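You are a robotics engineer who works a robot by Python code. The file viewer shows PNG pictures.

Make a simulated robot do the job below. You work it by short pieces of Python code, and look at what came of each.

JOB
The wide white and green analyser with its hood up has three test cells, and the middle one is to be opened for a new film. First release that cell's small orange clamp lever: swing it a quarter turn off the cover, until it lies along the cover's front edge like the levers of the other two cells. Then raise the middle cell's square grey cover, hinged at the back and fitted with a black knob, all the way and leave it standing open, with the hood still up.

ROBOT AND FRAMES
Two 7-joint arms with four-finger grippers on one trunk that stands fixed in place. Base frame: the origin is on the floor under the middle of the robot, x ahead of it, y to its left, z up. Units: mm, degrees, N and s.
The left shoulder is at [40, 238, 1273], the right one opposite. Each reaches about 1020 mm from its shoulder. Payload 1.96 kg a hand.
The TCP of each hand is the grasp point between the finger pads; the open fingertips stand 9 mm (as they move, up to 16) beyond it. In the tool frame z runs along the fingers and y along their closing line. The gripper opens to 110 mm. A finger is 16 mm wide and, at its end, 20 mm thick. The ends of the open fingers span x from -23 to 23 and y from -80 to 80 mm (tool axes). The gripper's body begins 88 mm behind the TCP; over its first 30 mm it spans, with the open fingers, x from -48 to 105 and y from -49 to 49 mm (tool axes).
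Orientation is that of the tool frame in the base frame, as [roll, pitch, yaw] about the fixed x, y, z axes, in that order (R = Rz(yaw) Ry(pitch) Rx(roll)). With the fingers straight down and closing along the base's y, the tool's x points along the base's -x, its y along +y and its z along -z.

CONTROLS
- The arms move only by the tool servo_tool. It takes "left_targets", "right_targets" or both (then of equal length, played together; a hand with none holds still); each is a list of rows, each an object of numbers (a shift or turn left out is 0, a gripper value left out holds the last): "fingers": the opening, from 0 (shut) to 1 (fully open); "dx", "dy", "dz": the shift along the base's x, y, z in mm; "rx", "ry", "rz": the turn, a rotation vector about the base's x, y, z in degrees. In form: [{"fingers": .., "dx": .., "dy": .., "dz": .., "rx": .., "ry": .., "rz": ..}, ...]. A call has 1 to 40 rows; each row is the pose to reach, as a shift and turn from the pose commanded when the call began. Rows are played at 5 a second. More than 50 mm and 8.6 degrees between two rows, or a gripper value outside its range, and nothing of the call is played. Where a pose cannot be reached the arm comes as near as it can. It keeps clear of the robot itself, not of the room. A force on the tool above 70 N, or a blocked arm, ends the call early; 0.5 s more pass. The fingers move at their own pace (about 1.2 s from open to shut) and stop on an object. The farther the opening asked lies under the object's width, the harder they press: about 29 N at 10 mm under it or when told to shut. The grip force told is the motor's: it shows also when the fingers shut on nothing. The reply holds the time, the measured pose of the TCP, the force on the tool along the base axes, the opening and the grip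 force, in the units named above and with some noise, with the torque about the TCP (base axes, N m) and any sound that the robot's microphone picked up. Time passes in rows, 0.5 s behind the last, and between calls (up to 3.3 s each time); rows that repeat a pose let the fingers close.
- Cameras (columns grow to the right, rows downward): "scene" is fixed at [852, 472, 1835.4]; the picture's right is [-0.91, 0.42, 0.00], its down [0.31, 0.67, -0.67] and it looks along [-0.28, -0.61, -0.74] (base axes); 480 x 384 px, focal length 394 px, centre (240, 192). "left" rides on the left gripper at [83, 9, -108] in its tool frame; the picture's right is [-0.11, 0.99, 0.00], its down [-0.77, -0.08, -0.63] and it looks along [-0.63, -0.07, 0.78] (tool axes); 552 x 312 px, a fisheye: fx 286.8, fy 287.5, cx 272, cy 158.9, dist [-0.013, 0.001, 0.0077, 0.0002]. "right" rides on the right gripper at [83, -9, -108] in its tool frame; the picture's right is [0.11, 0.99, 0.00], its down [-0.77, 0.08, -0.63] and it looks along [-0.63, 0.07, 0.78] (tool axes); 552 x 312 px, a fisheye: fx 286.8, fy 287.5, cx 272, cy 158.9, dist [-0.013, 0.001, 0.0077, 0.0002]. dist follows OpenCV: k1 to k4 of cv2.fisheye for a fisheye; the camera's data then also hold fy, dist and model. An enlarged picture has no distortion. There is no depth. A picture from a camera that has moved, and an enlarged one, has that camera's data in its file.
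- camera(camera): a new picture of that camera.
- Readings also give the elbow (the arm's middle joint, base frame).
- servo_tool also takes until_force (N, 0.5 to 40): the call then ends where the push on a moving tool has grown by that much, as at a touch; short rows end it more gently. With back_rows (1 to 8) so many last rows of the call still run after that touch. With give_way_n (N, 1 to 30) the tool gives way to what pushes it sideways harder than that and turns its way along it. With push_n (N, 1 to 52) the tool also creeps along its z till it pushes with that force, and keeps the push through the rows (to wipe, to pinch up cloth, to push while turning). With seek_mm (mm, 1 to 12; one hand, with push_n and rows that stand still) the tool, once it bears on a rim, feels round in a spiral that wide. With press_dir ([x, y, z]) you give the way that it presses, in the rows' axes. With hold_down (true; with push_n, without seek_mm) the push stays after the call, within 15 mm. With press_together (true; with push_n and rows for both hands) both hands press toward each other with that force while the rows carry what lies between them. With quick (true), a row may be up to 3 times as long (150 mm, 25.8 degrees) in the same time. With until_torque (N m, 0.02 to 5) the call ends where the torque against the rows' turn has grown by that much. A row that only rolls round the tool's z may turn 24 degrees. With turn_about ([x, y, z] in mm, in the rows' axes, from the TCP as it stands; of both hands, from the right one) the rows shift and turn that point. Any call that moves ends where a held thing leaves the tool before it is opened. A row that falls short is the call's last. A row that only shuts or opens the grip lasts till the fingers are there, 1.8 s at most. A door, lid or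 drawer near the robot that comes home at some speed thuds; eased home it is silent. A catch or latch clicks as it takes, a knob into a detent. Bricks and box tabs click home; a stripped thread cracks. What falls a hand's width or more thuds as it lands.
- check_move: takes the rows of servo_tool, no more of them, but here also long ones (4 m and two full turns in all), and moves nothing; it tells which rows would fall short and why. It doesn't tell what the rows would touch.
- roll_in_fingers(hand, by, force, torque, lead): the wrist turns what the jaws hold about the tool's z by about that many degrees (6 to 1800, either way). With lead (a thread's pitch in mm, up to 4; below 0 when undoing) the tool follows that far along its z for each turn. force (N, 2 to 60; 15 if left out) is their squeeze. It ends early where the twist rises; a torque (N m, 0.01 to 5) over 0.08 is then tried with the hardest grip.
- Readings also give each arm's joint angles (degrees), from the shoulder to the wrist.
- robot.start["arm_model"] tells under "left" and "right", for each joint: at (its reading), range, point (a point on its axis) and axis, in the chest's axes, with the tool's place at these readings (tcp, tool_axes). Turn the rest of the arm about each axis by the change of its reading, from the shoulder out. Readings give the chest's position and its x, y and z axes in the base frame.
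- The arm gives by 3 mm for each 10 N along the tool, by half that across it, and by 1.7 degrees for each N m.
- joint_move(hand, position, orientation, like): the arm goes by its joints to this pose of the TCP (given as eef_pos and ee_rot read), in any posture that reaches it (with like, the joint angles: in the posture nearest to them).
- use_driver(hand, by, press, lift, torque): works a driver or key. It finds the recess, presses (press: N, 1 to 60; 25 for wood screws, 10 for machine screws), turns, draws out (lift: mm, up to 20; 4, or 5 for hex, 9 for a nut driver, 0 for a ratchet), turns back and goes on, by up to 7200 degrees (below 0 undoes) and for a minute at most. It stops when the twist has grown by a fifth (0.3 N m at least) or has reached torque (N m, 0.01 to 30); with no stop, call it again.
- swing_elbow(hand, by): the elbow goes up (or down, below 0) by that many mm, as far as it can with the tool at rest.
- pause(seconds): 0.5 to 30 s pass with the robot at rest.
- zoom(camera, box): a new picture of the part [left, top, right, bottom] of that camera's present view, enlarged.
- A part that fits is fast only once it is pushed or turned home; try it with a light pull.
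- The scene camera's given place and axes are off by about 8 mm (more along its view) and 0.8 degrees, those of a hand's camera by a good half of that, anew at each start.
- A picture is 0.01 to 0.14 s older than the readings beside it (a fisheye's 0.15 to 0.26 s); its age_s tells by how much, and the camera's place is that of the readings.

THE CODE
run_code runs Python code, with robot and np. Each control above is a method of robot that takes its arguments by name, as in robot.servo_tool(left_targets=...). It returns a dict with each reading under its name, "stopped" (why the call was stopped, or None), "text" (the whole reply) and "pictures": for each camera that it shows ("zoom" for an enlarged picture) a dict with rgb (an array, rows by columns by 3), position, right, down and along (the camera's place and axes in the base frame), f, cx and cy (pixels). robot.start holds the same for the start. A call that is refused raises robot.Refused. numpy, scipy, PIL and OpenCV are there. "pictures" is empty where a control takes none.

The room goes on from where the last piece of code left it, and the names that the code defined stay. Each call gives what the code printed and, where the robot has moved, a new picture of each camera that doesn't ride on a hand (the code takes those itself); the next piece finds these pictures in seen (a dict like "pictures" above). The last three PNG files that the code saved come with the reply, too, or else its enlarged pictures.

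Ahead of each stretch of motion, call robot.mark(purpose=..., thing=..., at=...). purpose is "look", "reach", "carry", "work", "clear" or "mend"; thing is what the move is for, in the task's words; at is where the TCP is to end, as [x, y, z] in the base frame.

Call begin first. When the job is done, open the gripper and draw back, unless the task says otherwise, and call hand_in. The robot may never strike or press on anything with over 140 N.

Request:
begin()

```text
The code runs in /workdir/runs/start0.
t: 0.0
left_eef_pos: [329.1, 159.4, 1353.2]
left_ee_rot: [-179.9, 0.0, -180.0]
left_ft_force: [0.3, -0.3, 0.3]
left_wrist_torque: [0.03, -0.01, -0.04]
left_width: 109.8
left_finger_force: 0.0
left_joint angles: [121.3, 38.2, -70.2, 125.2, -93.7, 131.4, -130.4]
left_elbow: [350.4, 486.3, 1473.2]
right_eef_pos: [338.2, -137.6, 1345.1]
right_ee_rot: [179.9, -0.1, 179.9]
right_ft_force: [0.1, 0.0, -0.2]
right_wrist_torque: [0.0, 0.0, -0.03]
right_width: 110.1
right_finger_force: 0.0
right_joint angles: [116.8, 34.1, -66.5, 124.2, -98.3, 134.5, -128.9]
right_elbow: [375.2, -461.8, 1456.7]
chest position: [1.0, -0.1, 1273.7]
chest axes: [[1.0, 0.0, 0.0], [0.0, 1.0, 0.0], [0.0, 0.0, 1.0]]
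at 0 s; pictures: scene
```

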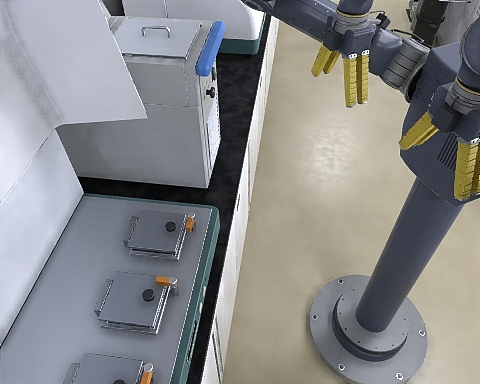

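```python
from PIL import Image
import os
print(robot.start.keys())
print(robot.start['arm_model'])
def save(p,name,scale=1):
    im=Image.fromarray(np.asarray(p['rgb']).astype(np.uint8))
    if scale!=1: im=im.resize((int(im.width*scale),int(im.height*scale)),Image.LANCZOS)
    im.save(name)
z=robot.zoom(camera='scene',box=[85,250,205,346])
print({k:v for k,v in z['pictures']['zoom'].items() if k!='rgb'}, z['pictures']['zoom']['rgb'].shape)
Z0=z['pictures']['zoom']
save(Z0,'z0.png')
L0=robot.camera(camera='left')['pictures']['left']
R0=robot.camera(camera='right')['pictures']['right']
save(L0,'l0.png',2);save(R0,'r0.png',2)
print({k:v for k,v in L0.items() if k!='rgb'})
print({k:v for k,v in R0.items() if k!='rgb'})
```

```text
dict_keys(['stopped', 'text', 't', 'left_eef_pos', 'left_ee_rot', 'left_ft_force', 'left_wrist_torque', 'left_width', 'left_finger_force', 'left_joint angles', 'left_elbow', 'right_eef_pos', 'right_ee_rot', 'right_ft_force', 'right_wrist_torque', 'right_width', 'right_finger_force', 'right_joint angles', 'right_elbow', 'chest position', 'chest axes', 'pictures', 'arm_model'])
{'left': {'at': [121.29, 38.17, -70.15, 125.23, -93.74, 131.43, -130.39], 'range': [[-66.0, 170.0], [-23.0, 147.0], [-147.0, 147.0], [2.0, 144.0], [-164.0, 164.0], [-164.0, 164.0], [-172.0, 172.0]], 'point': [[40.0, 161.1, 0.0], [40.0, 238.3, 0.0], [129.2, 320.4, 54.2], [347.9, 487.3, 200.3], [358.3, 384.3, 249.9], [328.9, 160.0, 307.8], [328.9, 159.9, 252.8]], 'axis': [[0.0, -1.0, 0.0], [-0.5194, 0.0, 0.8546], [-0.6718, -0.618, -0.4083], [0.6678, -0.2669, -0.6948], [0.1258, 0.9605, -0.2481], [0.6591, 0.5631, 0.4985], [0.0008, 0.002, 1.0]], 'slides': [False, False, False, False, False, False, False], 'tcp': [328.8, 159.5, 80.0], 'tool_axes': [[-1.0, -0.0016, 0.0008], [-0.0016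, 1.0, -0.002], [-0.0008, -0.002, -1.0]]}, 'right': {'at': [116.77, 34.15, -66.45, 124.23, -98.29, 134.49, -128.87], 'range': [[-66.0, 170.0], [-23.0, 147.0], [-147.0, 147.0], [2.0, 144.0], [-164.0, 164.0], [-164.0, 164.0], [-172.0, 172.0]], 'point': [[40.0, -161.1, 0.0], [40.0, -238.3, 0.0], [138.1, -312.8, 49.5], [376.2, -461.6, 184.4], [381.4, -359.2, 236.0], [338.2, -138.9, 300.6], [338.2, -138.9, 245.6]], 'axis': [[0.0, -1.0, 0.0], [0.4503, 0.0, -0.8929], [0.7389, -0.5614, 0.3727], [-0.6131, -0.3306, 0.7175], [-0.1846, 0.943, 0.2768], [-0.674, 0.5449, -0.4988], [-0.0009, 0.0015, -1.0]], 'slides': [False, False, False, False, False, False, False], 'tcp': [338.0, -138.6, 72.8], 'tool_axes': [[-1.0, 0.0011, 0.0009], [0.0011, 1.0, 0.0015], [-0.0009, 0.0015, -1.0]]}}
{'position': array([ 852. ,  472. , 1835.4]), 'right': array([-0.9076,  0.4199,  0.    ]), 'down': array([ 0.3107,  0.6714, -0.6728]), 'along': array([-0.2825, -0.6106, -0.7398]), 'f': 1577.7, 'cx': 620.0, 'cy': -232.0, 'age_s': 0.124} (384, 480, 3)
{'position': array([ 246.2,  168.2, 1460.7]), 'right': array([ 0.1056,  0.9944, -0.002 ]), 'down': array([ 0.7729, -0.0808,  0.6294]), 'along': array([ 0.6257, -0.068 , -0.7771]), 'f': 286.8, 'cx': 272.0, 'cy': 158.9, 'fy': 287.5, 'dist': array([-0.013 ,  0.001 ,  0.0077,  0.0002]), 'model': 'fisheye', 'age_s': 0.199}
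{'position': array([ 255.2, -147.7, 1454.4]), 'right': array([-0.1065,  0.9943,  0.0042]), 'down': array([0.7731, 0.0801, 0.6293]), 'along': array([ 0.6253,  0.0702, -0.7772]), 'f': 286.8, 'cx': 272.0, 'cy': 158.9, 'fy': 287.5, 'dist': array([-0.013 ,  0.001 ,  0.0077,  0.0002]), 'model': 'fisheye', 'age_s': 0.227}
at 0 s; pictures: z0.png, l0.png, r0.png
```

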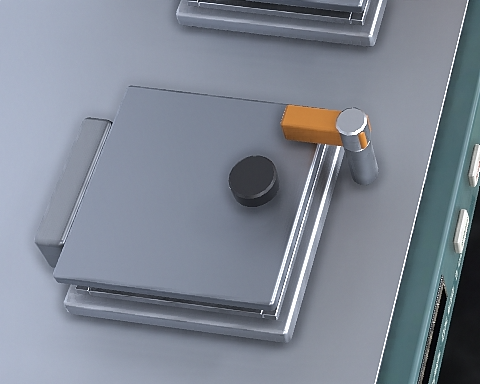

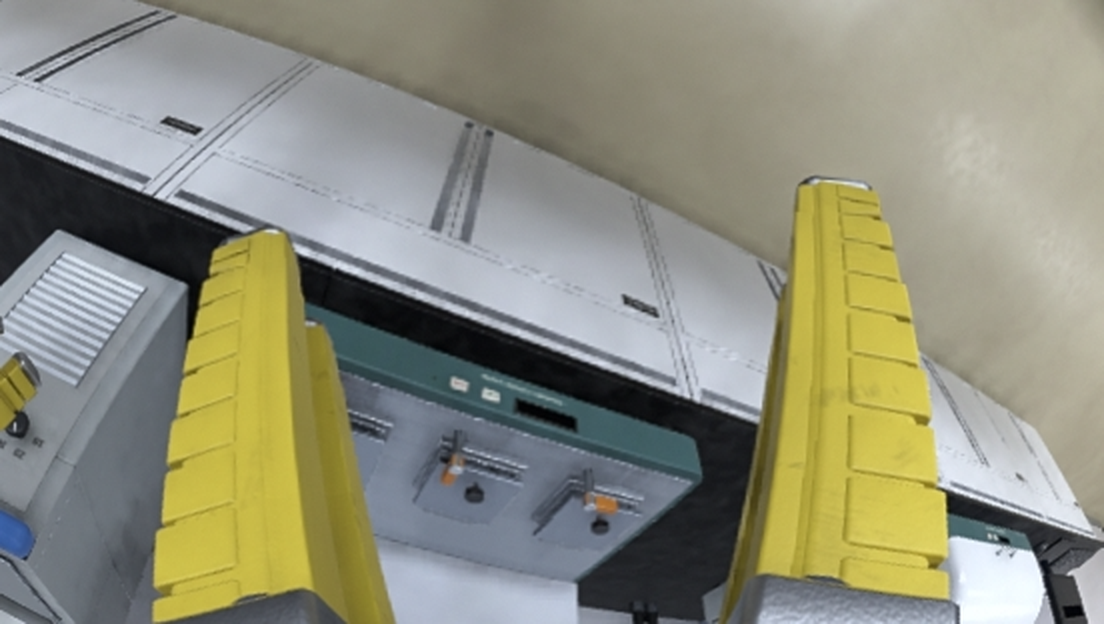

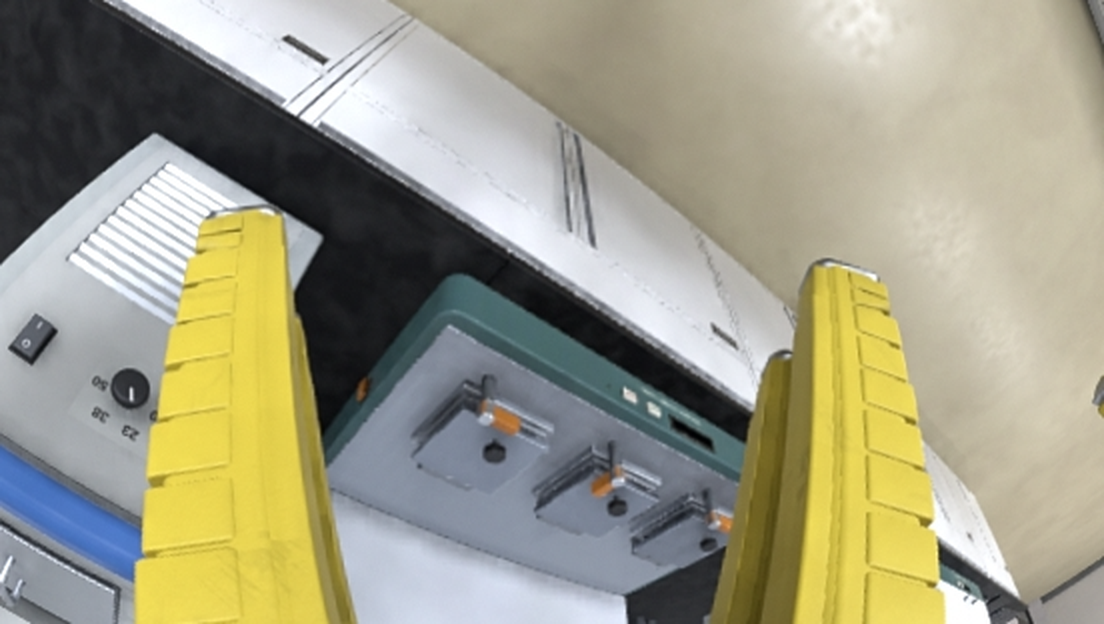

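```python
ZL=robot.zoom(camera='left',box=[195,205,275,275])['pictures']['zoom']
ZR=robot.zoom(camera='right',box=[260,210,340,280])['pictures']['zoom']
for p in (ZL,ZR): print({k:v for k,v in p.items() if k!='rgb'},p['rgb'].shape)
save(ZL,'zl.png',2);save(ZR,'zr.png',2)
S0=robot.camera(camera='scene')['pictures']['scene']
save(S0,'s0.png',2.5)
```

```text
{'position': array([ 246.2,  168.2, 1460.7]), 'right': array([ 0.1056,  0.9944, -0.002 ]), 'down': array([ 0.7729, -0.0808,  0.6294]), 'along': array([ 0.6257, -0.068 , -0.7771]), 'f': 1818.8, 'cx': 532.0, 'cy': -271.6, 'age_s': 0.199} (552, 552, 3)
{'position': array([ 255.2, -147.7, 1454.4]), 'right': array([-0.1065,  0.9943,  0.0042]), 'down': array([0.7731, 0.0801, 0.6293]), 'along': array([ 0.6253,  0.0702, -0.7772]), 'f': 1821.5, 'cx': 80.9, 'cy': -306.0, 'age_s': 0.227} (552, 552, 3)
at 0 s; pictures: zl.png, zr.png, s0.png
```

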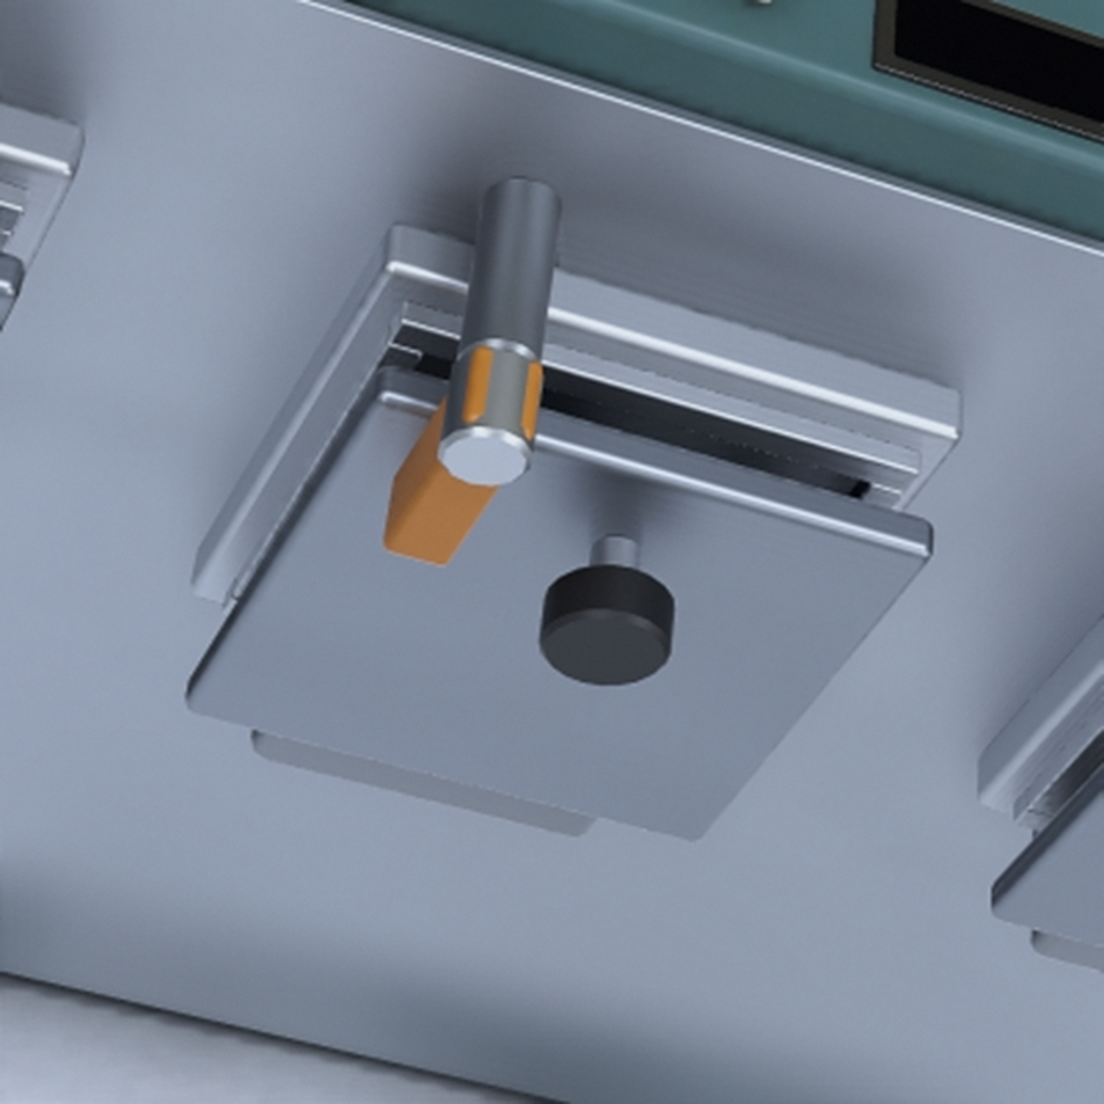

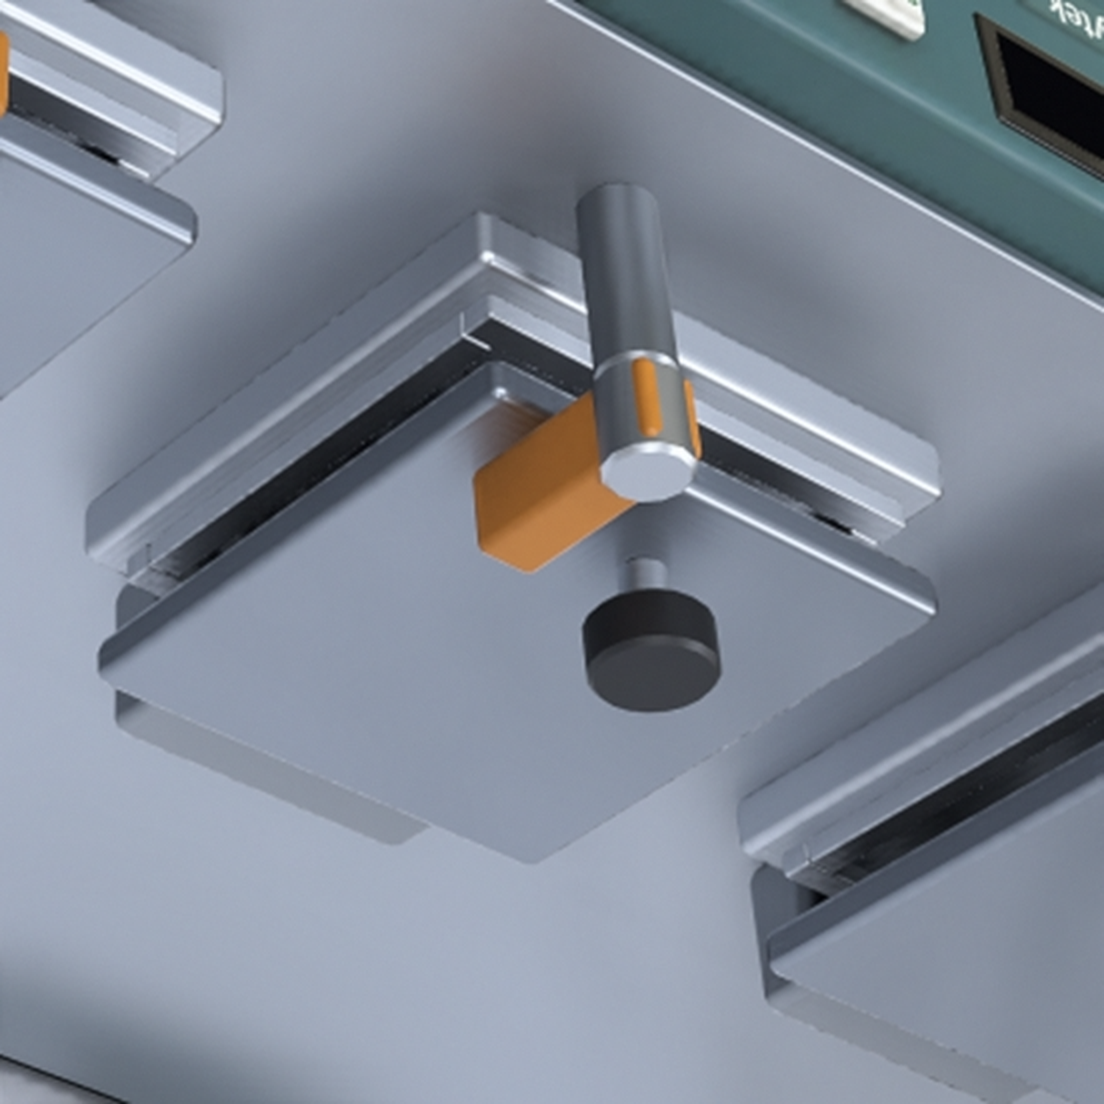

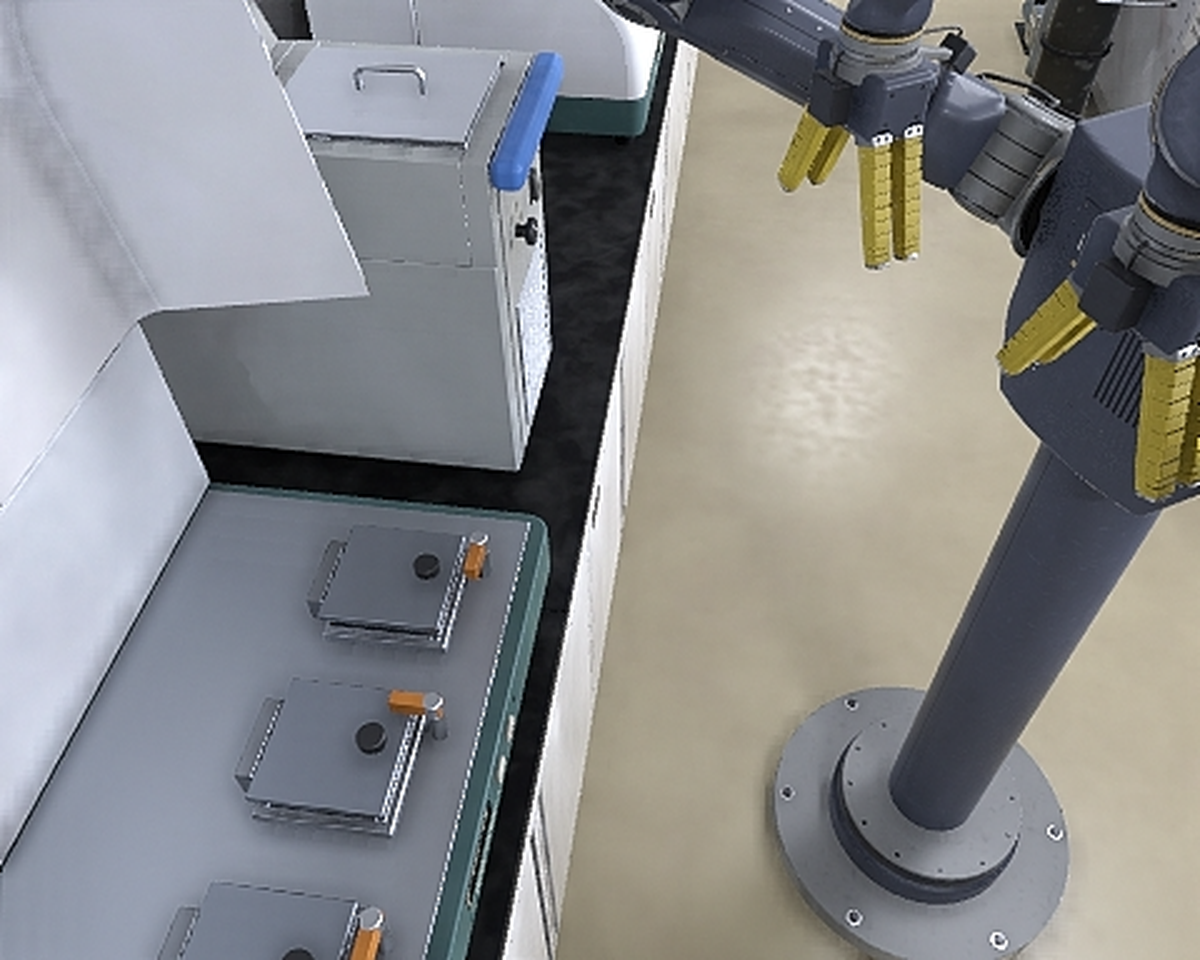

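```python
ZS=robot.zoom(camera='scene',box=[90,260,190,340])['pictures']['zoom']
print({k:v for k,v in ZS.items() if k!='rgb'},ZS['rgb'].shape)
save(ZS,'zs.png',2.5)
```

```text
{'position': array([ 852. ,  472. , 1835.4]), 'right': array([-0.9076,  0.4199,  0.    ]), 'down': array([ 0.3107,  0.6714, -0.6728]), 'along': array([-0.2825, -0.6106, -0.7398]), 'f': 1893.3, 'cx': 720.0, 'cy': -326.4, 'age_s': 0.124} (384, 480, 3)
at 0 s; pictures: zs.png
```

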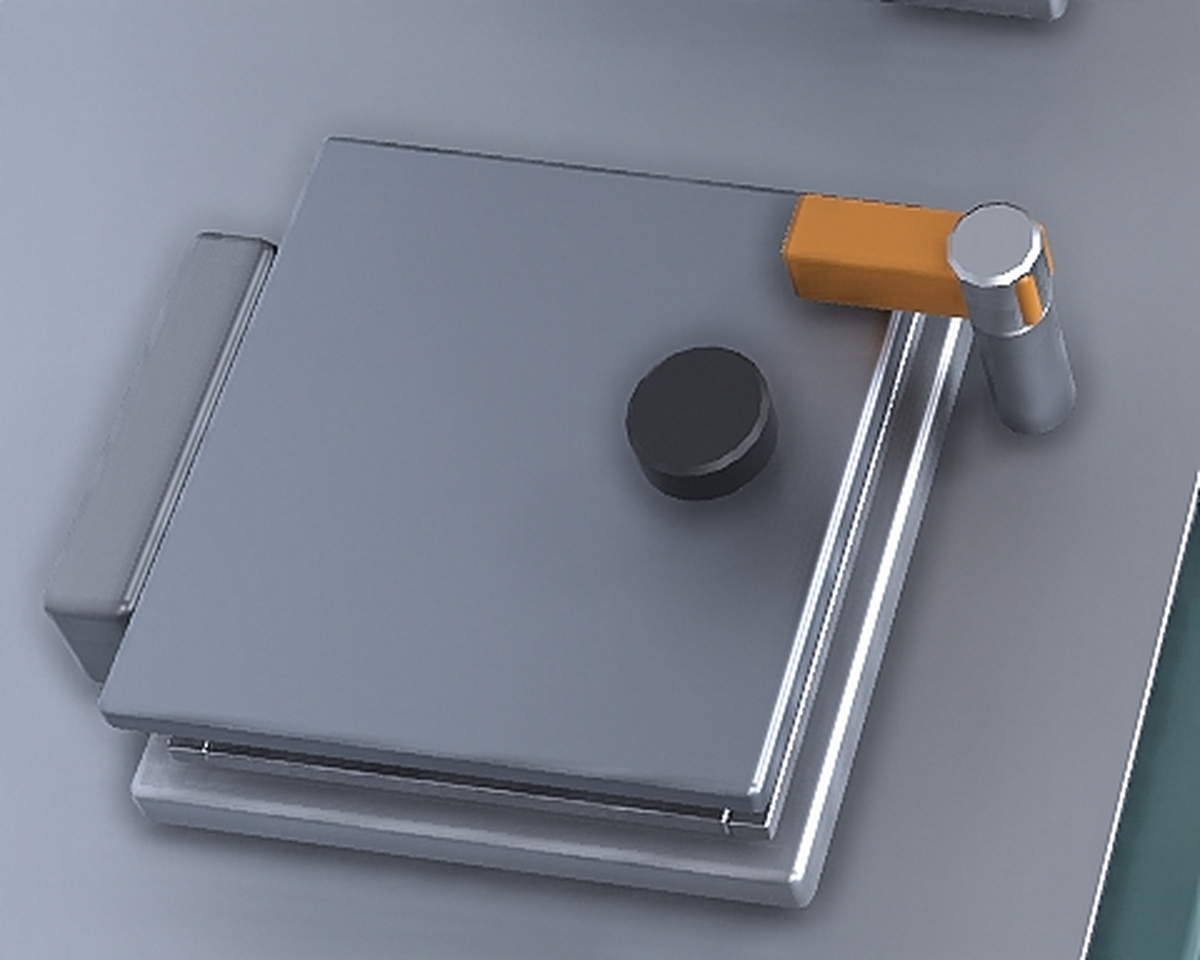

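```python
import cv2
from scipy.spatial.transform import Rotation as Rot
np.set_printoptions(precision=2,suppress=True,linewidth=150)
def ray(p,u,v,s=1):
    u=(u+0.5)/s-0.5; v=(v+0.5)/s-0.5
    if p.get('model')=='fisheye':
        K=np.array([[p['f'],0,p['cx']],[0,p['fy'],p['cy']],[0,0,1.]])
        x,y=cv2.fisheye.undistortPoints(np.array([[[u,v]]],float),K,np.array(p['dist'],float))[0,0]
    else:
        x=(u-p['cx'])/p['f']; y=(v-p['cy'])/p['f']
    d=np.array(p['along'])+x*np.array(p['right'])+y*np.array(p['down'])
    return np.array(p['position'],float), d/np.linalg.norm(d)
def tri(rays):
    A=np.zeros((3,3));b=np.zeros(3)
    for o,d in rays:
        M=np.eye(3)-np.outer(d,d);A+=M;b+=M@o
    x=np.linalg.solve(A,b)
    return x,[round(float(np.linalg.norm(np.cross(x-o,d))),1) for o,d in rays]
def proj(p,X,s=1):
    v=np.array(X,float)-p['position']
    x=v@p['right'];y=v@p['down'];z=v@p['along']
    if p.get('model')=='fisheye':
        r=np.hypot(x,y);th=np.arctan2(r,z);k=p['dist']
        td=th*(1+k[0]*th**2+k[1]*th**4+k[2]*th**6+k[3]*th**8)
        u=p['cx']+p['f']*td*x/r;w=p['cy']+p['fy']*td*y/r
    else:
        u=p['cx']+p['f']*x/z;w=p['cy']+p['f']*y/z
    return np.array([(u+.5)*s-.5,(w+.5)*s-.5])
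def onz(r,z):
    o,d=r; return o+d*(z-o[2])/d[2]
pts={'post':((484,457),(647,474),(994,241)),
'knob':((605,650),(652,678),(697,409)),
'FR':((385,400),(500,394),None),
'FL':((930,553),(936,612),(757,792)),
'BL':((697,841),(532,865),(101,708)),
'BR':((186,705),(98,670),(329,139)),
'levR':((385,547),(479,549),(804,196)),
'levL':((446,566),(530,575),(783,255)),
'hingeL':((580,837),(395,846),(45,606)),
'hingeR':((251,750),(115,722),(199,235)),
'baseFL':((958,435),(940,493),(797,878)),
}
for k,(a,b,c) in pts.items():
    rs=[ray(ZL,*a,2),ray(ZR,*b,2)]
    x2,e2=tri(rs)
    if c: 
        x3,e3=tri(rs+[ray(ZS,*c,2.5)])
        print(k,x2,e2,x3,e3)
    else: print(k,x2,e2)
```

```text
post [ 801.54    0.9  1062.24] [7.9, 7.9] [ 802.26    2.95 1060.11] [6.9, 9.5, 4.7]
knob [ 860.37   12.75 1065.83] [8.2, 8.2] [ 861.37   14.86 1063.58] [7.2, 9.8, 4.8]
FR [ 810.25  -22.78 1041.04] [7.7, 7.7]
FL [ 870.14   74.2  1041.74] [8.2, 8.2] [ 872.34   76.44 1038.91] [7.4, 9.5, 4.4]
BL [ 968.83   10.3  1043.34] [8.5, 8.5] [ 972.79   12.48 1039.48] [7.7, 10.1, 5.0]
BR [ 909.59  -88.07 1040.38] [8.0, 8.0] [ 910.17  -86.03 1038.13] [6.8, 9.9, 5.3]
levR [ 830.81  -24.73 1059.97] [8.1, 8.1] [ 831.29  -22.63 1057.91] [6.9, 9.8, 5.0]
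levL [ 837.07  -14.18 1060.68] [8.1, 8.1] [ 838.32  -12.11 1058.16] [7.1, 9.7, 5.0]
hingeL [ 976.17  -17.64 1036.5 ] [8.6, 8.6] [ 979.26  -15.44 1032.93] [7.5, 10.3, 5.5]
hingeR [ 936.59  -81.96 1035.07] [8.3, 8.3] [ 938.01  -79.92 1032.27] [7.1, 10.2, 5.6]
baseFL [ 868.77   79.37 1015.12] [8.2, 8.2] [ 871.07   81.64 1012.13] [7.5, 9.5, 4.3]
at 0 s; pictures: none, as the robot has not moved
```

```python
F1=robot.zoom(camera='scene',box=[295,30,395,110])['pictures']['zoom']
F2=robot.zoom(camera='scene',box=[380,110,480,210])['pictures']['zoom']
F3=robot.zoom(camera='left',box=[370,75,470,150])['pictures']['zoom']
save(F1,'f1.png',2.5);save(F2,'f2.png',2.5);save(F3,'f3.png',2)
```

```text
at 0 s; pictures: f1.png, f2.png, f3.png
```

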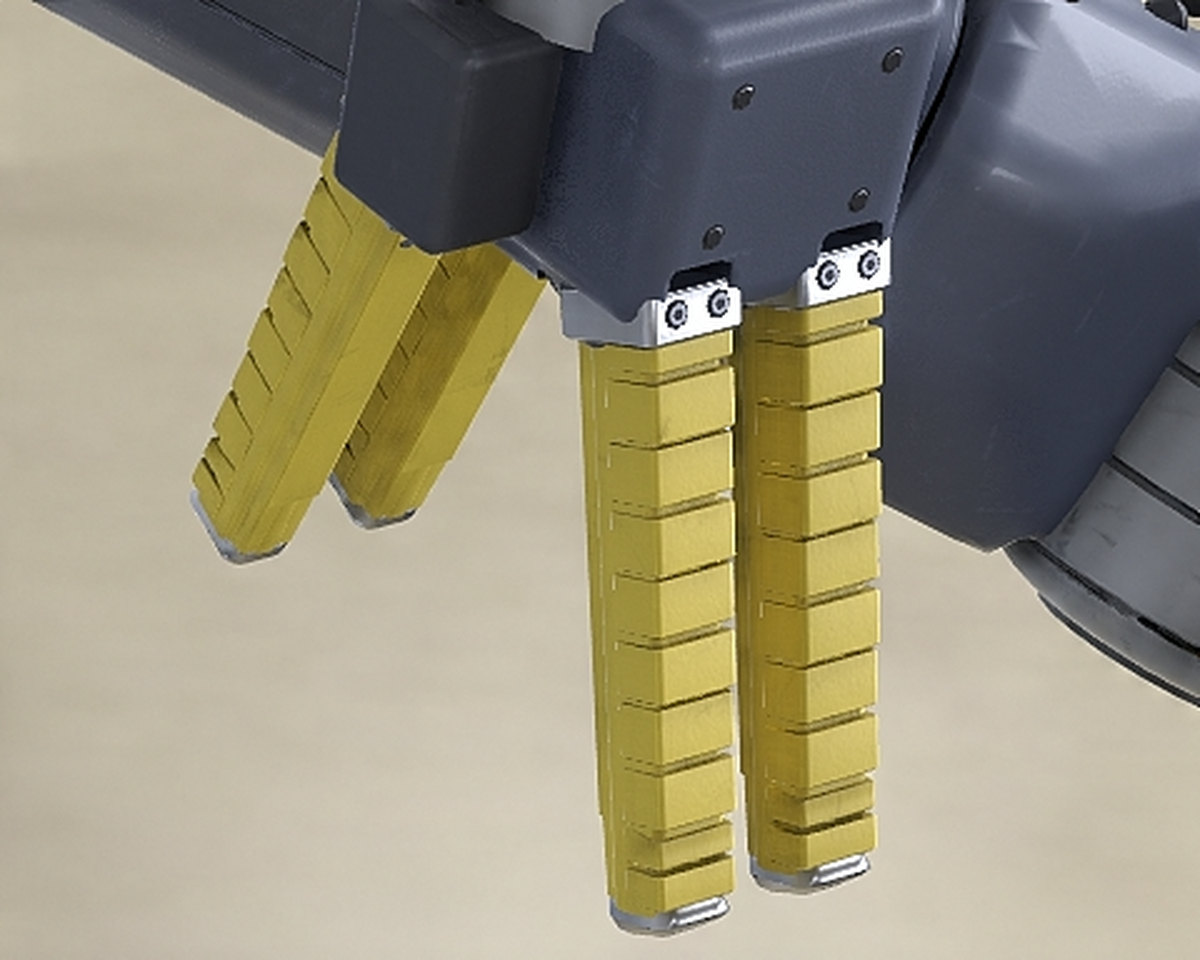

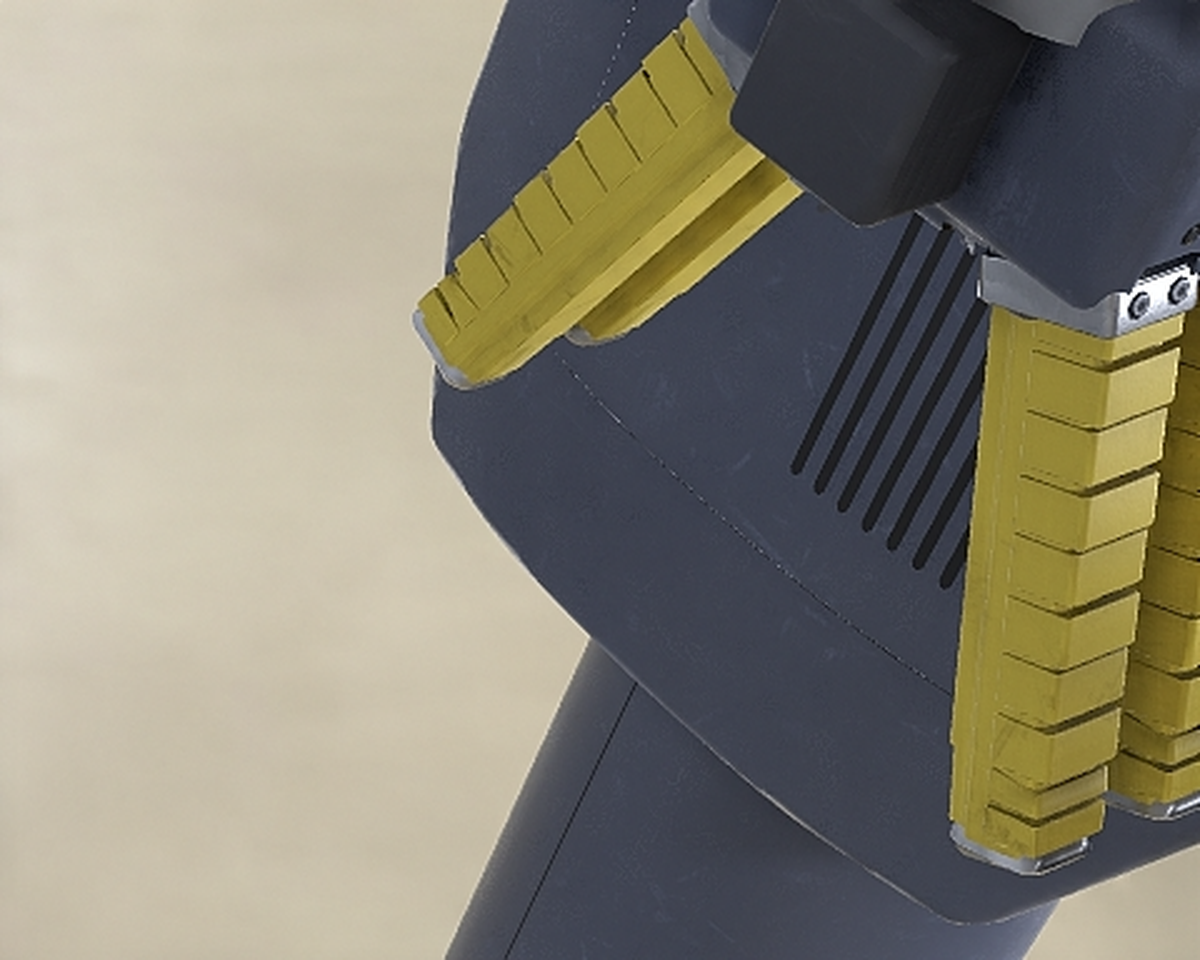

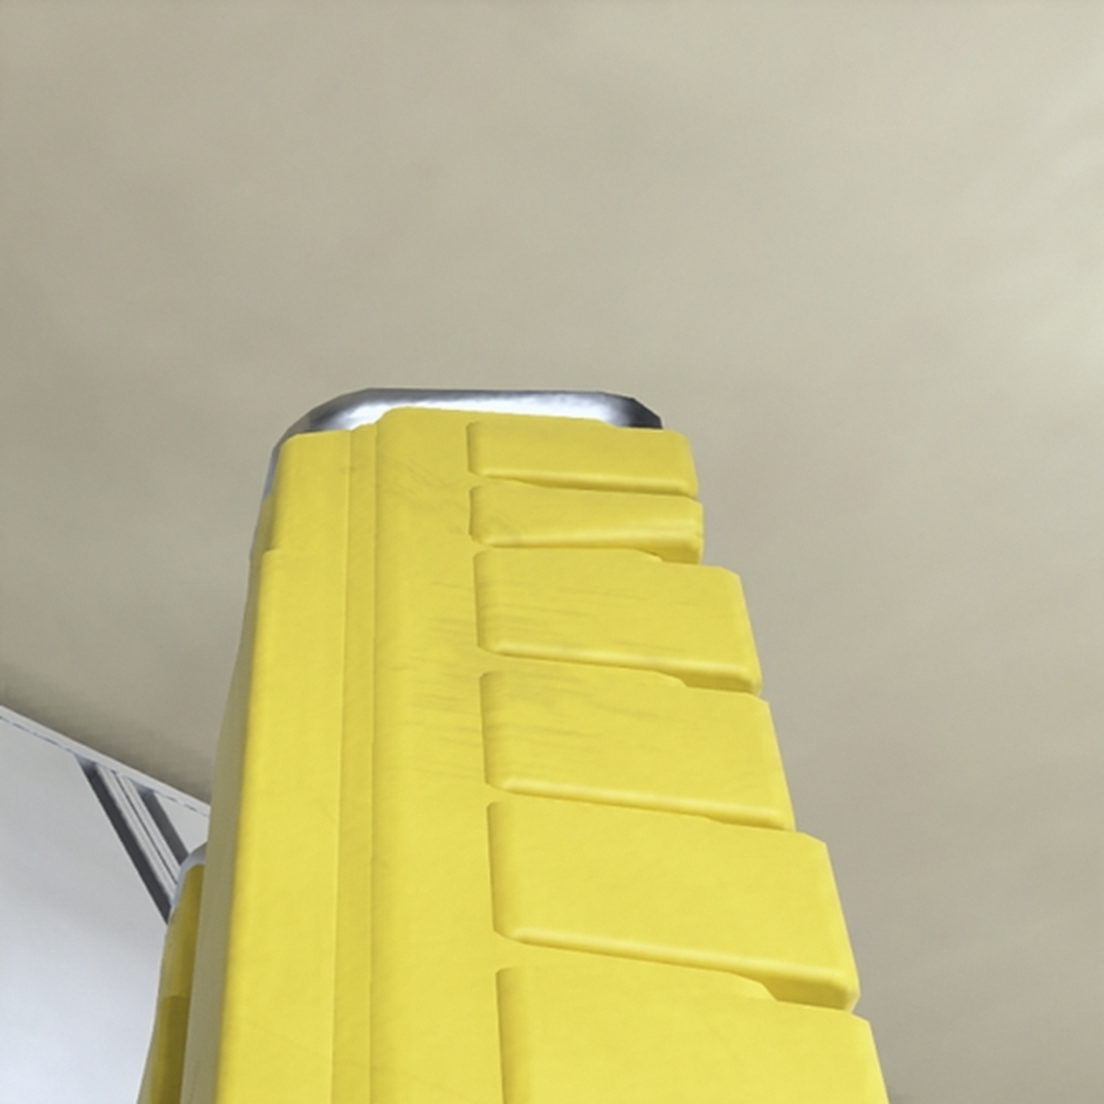

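```python
P0=np.array([802.,2,1061])
ang=np.radians(-32.3)
b=np.array([np.cos(ang),np.sin(ang),0]);a=np.array([-np.sin(ang),np.cos(ang),0]);ez=np.array([0,0,1.])
def loc(X): 
    v=np.array(X)-P0; return np.array([v@b,v@a,X[2]])
x,e=tri([ray(ZL,521,205,2),ray(ZR,617,207,2),ray(ZS,1035,398,2.5)]);print('post base',x,e)
zd=x[2]
c=onz(ray(S0,210,485,2.5),zd);print('deck back right',loc(c))
print('deck front right',loc(onz(ray(S0,530,520,2.5),zd)))
print('deck back mid',loc(onz(ray(S0,0,870,2.5),zd)))
def onplane(r,p,n):
    o,d=r;return o+d*((p-o)@n)/(d@n)
for uv in [(140,320),(160,310),(367,295),(243,0),(20,80),(0,510)]:
    print(uv,loc(onplane(ray(S0,*uv,2.5),c,a)))
print('deck back left',loc(onz(ray(L0,578,580,2),zd)),loc(onz(ray(R0,626,596,2),zd)))
G1=robot.zoom(camera='right',box=[195,180,285,255])['pictures']['zoom']
G2=robot.zoom(camera='left',box=[255,220,335,290])['pictures']['zoom']
G3=robot.zoom(camera='scene',box=[0,0,240,192])['pictures']['zoom']
save(G1,'g1.png',2);save(G2,'g2.png',2);save(G3,'g3.png',2)
```

```text
post base [ 801.99    3.37 1000.88] [6.8, 9.0, 4.9]
deck back right [ 330.48 -264.09 1000.88]
deck front right [ -40.35 -260.25 1000.88]
deck back mid [ 333.67  176.43 1000.88]
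(140, 320) [ 328.11 -264.09 1238.11]
(160, 310) [ 302.86 -264.09 1252.67]
(367, 295) [  93.8  -264.09 1290.7 ]
(243, 0) [ 138.92 -264.09 1545.57]
(20, 80) [ 341.34 -264.09 1474.29]
(0, 510) [ 628.32 -264.09  911.89]
deck back left [ 305.92  337.7  1000.88] [ 353.13  370.64 1000.88]
at 0 s; pictures: g1.png, g2.png, g3.png
```

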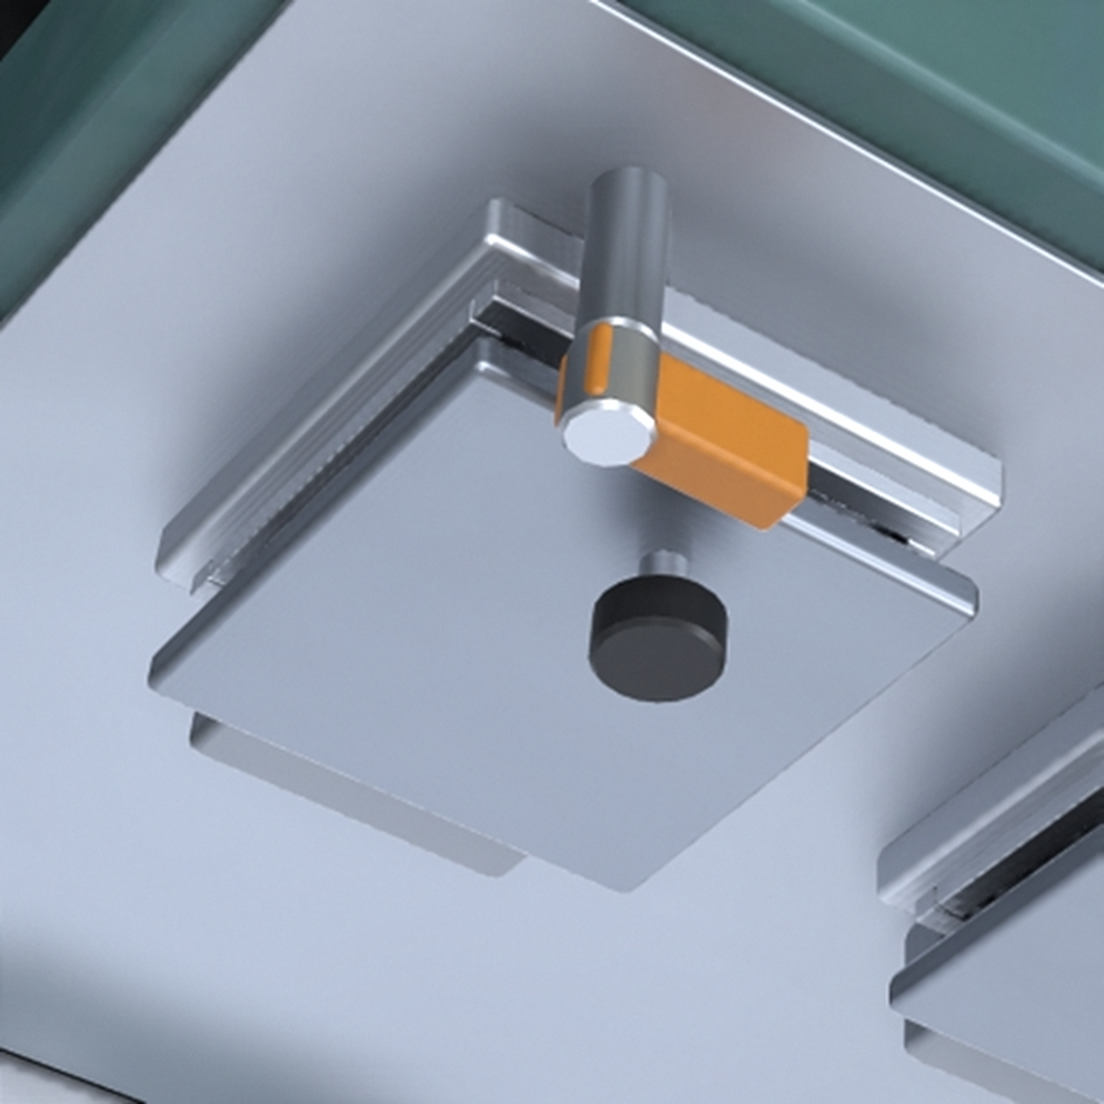

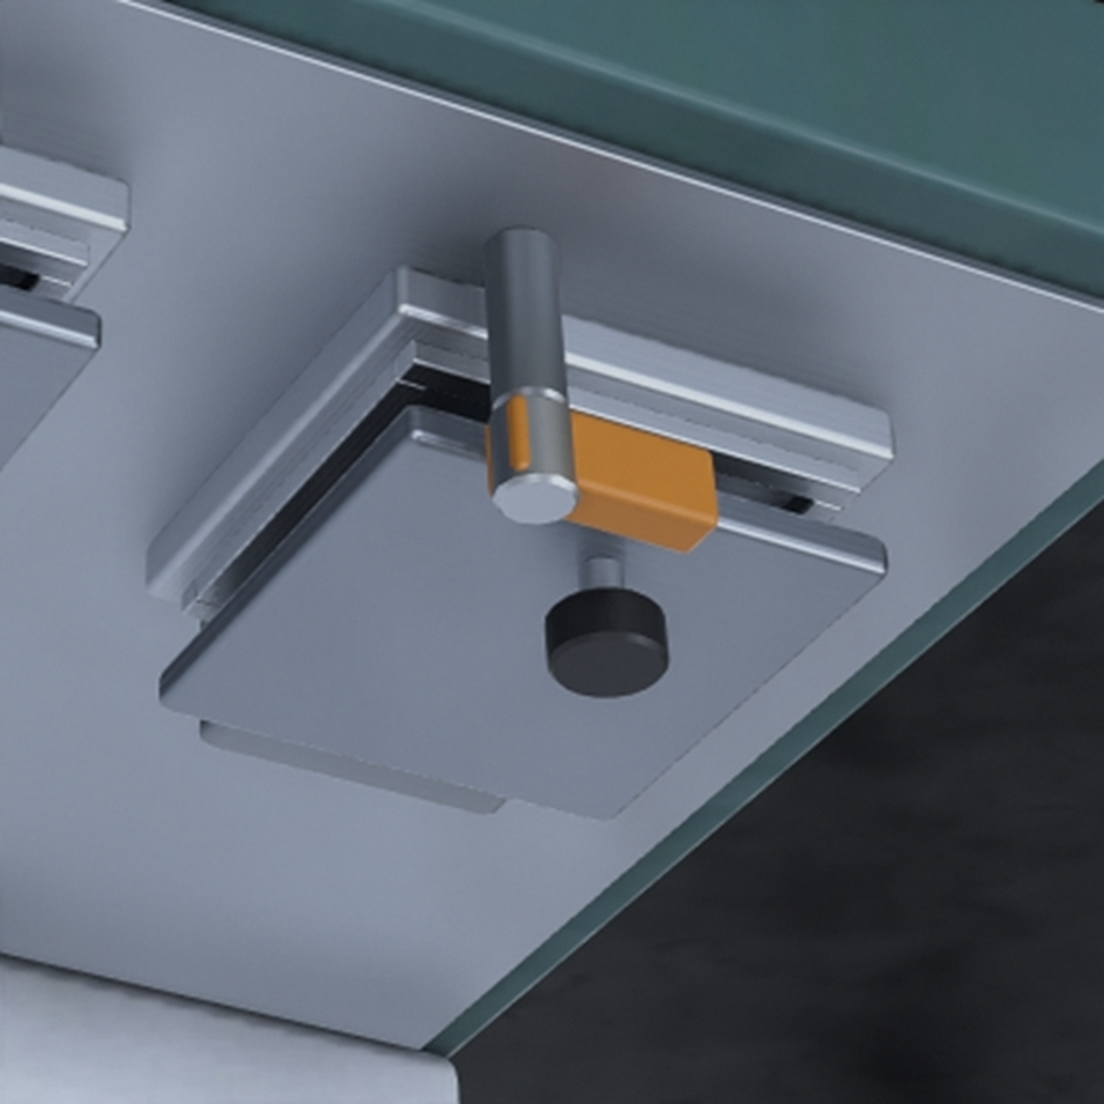

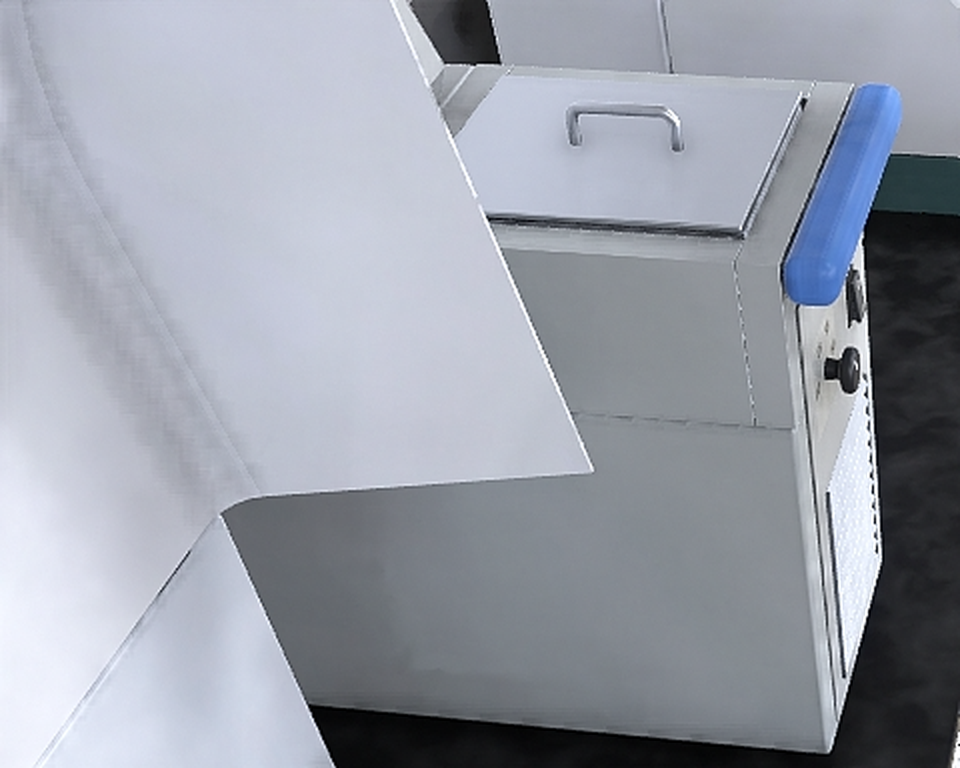

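```python
st=robot.start
def Rm(rpy): return Rot.from_euler('xyz',rpy,degrees=True).as_matrix()
TL=np.array(st['left_eef_pos']);RL=Rm(st['left_ee_rot'])
TR=np.array(st['right_eef_pos']);RR=Rm(st['right_ee_rot'])
def intool(r,T,R): return R.T@(r[0]-T),R.T@r[1]
for nm,uv,xx in [('pad tip',(285,437),21),('pad step',(268,551),21),('pad low',(218,1100),21),('cap in',(370,390),22),('cap out',(625,392),22),('cap out2',(660,420),22),('back tip',(690,435),23),('back2',(740,575),23),('back3',(870,1020),23),('far pad tip',(190,866),-9),('far cap',(205,845),-9)]:
    r=intool(ray(F3,*uv,2),TL,RL);print(nm,onplane(r,np.array([xx,0,0]),np.array([1.,0,0])))
for nm,uv,xx in [('root in',(770,572),23),('root out',(947,570),23),('-y pad tip',(290,240),21),('-y back tip',(215,250),23)]:
    r=intool(ray(L0,*uv,2),TL,RL);print(nm,onplane(r,np.array([xx,0,0]),np.array([1.,0,0])))
# scene check on the fingertips
for T,R,F in((TL,RL,F2),(TR,RR,F1)):
    for x in(-15,15):
        for y in(-69,69):
            print(x,y,proj(F,T+R@np.array([x,y,4]),2.5))
F4=robot.zoom(camera='left',box=[90,100,190,190])['pictures']['zoom'];save(F4,'f4.png',2)
F5=robot.zoom(camera='scene',box=[300,270,440,382])['pictures']['zoom'];save(F5,'f5.png',2.5)
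F6=robot.zoom(camera='scene',box=[115,195,215,275])['pictures']['zoom'];save(F6,'f6.png',2.5)
```

```text
pad tip [21.   64.88 12.51]
pad step [21.   59.17 -0.54]
pad low [ 21.    41.75 -43.16]
cap in [22.   70.73 15.5 ]
cap out [22.   83.75 12.09]
cap out2 [22.   83.82  8.28]
back tip [23.   83.16  4.31]
back2 [ 23.    78.03 -10.63]
back3 [ 23.    65.68 -43.58]
far pad tip [-9.   63.84 10.73]
far cap [-9.   65.56 12.9 ]
root in [ 23.    27.69 -81.55]
root out [ 23.    50.07 -86.49]
-y pad tip [ 21.   -62.79   9.24]
-y back tip [ 23.   -84.96   6.73]
-15 -69 [443.74 340.56]
-15 69 [979.76 821.88]
15 -69 [564.6  298.26]
15 69 [1109.13  768.01]
-15 -69 [203.4  516.31]
-15 69 [617.15 895.73]
15 -69 [334.37 481.76]
15 69 [757.09 853.95]
at 0 s; pictures: f4.png, f5.png, f6.png
```

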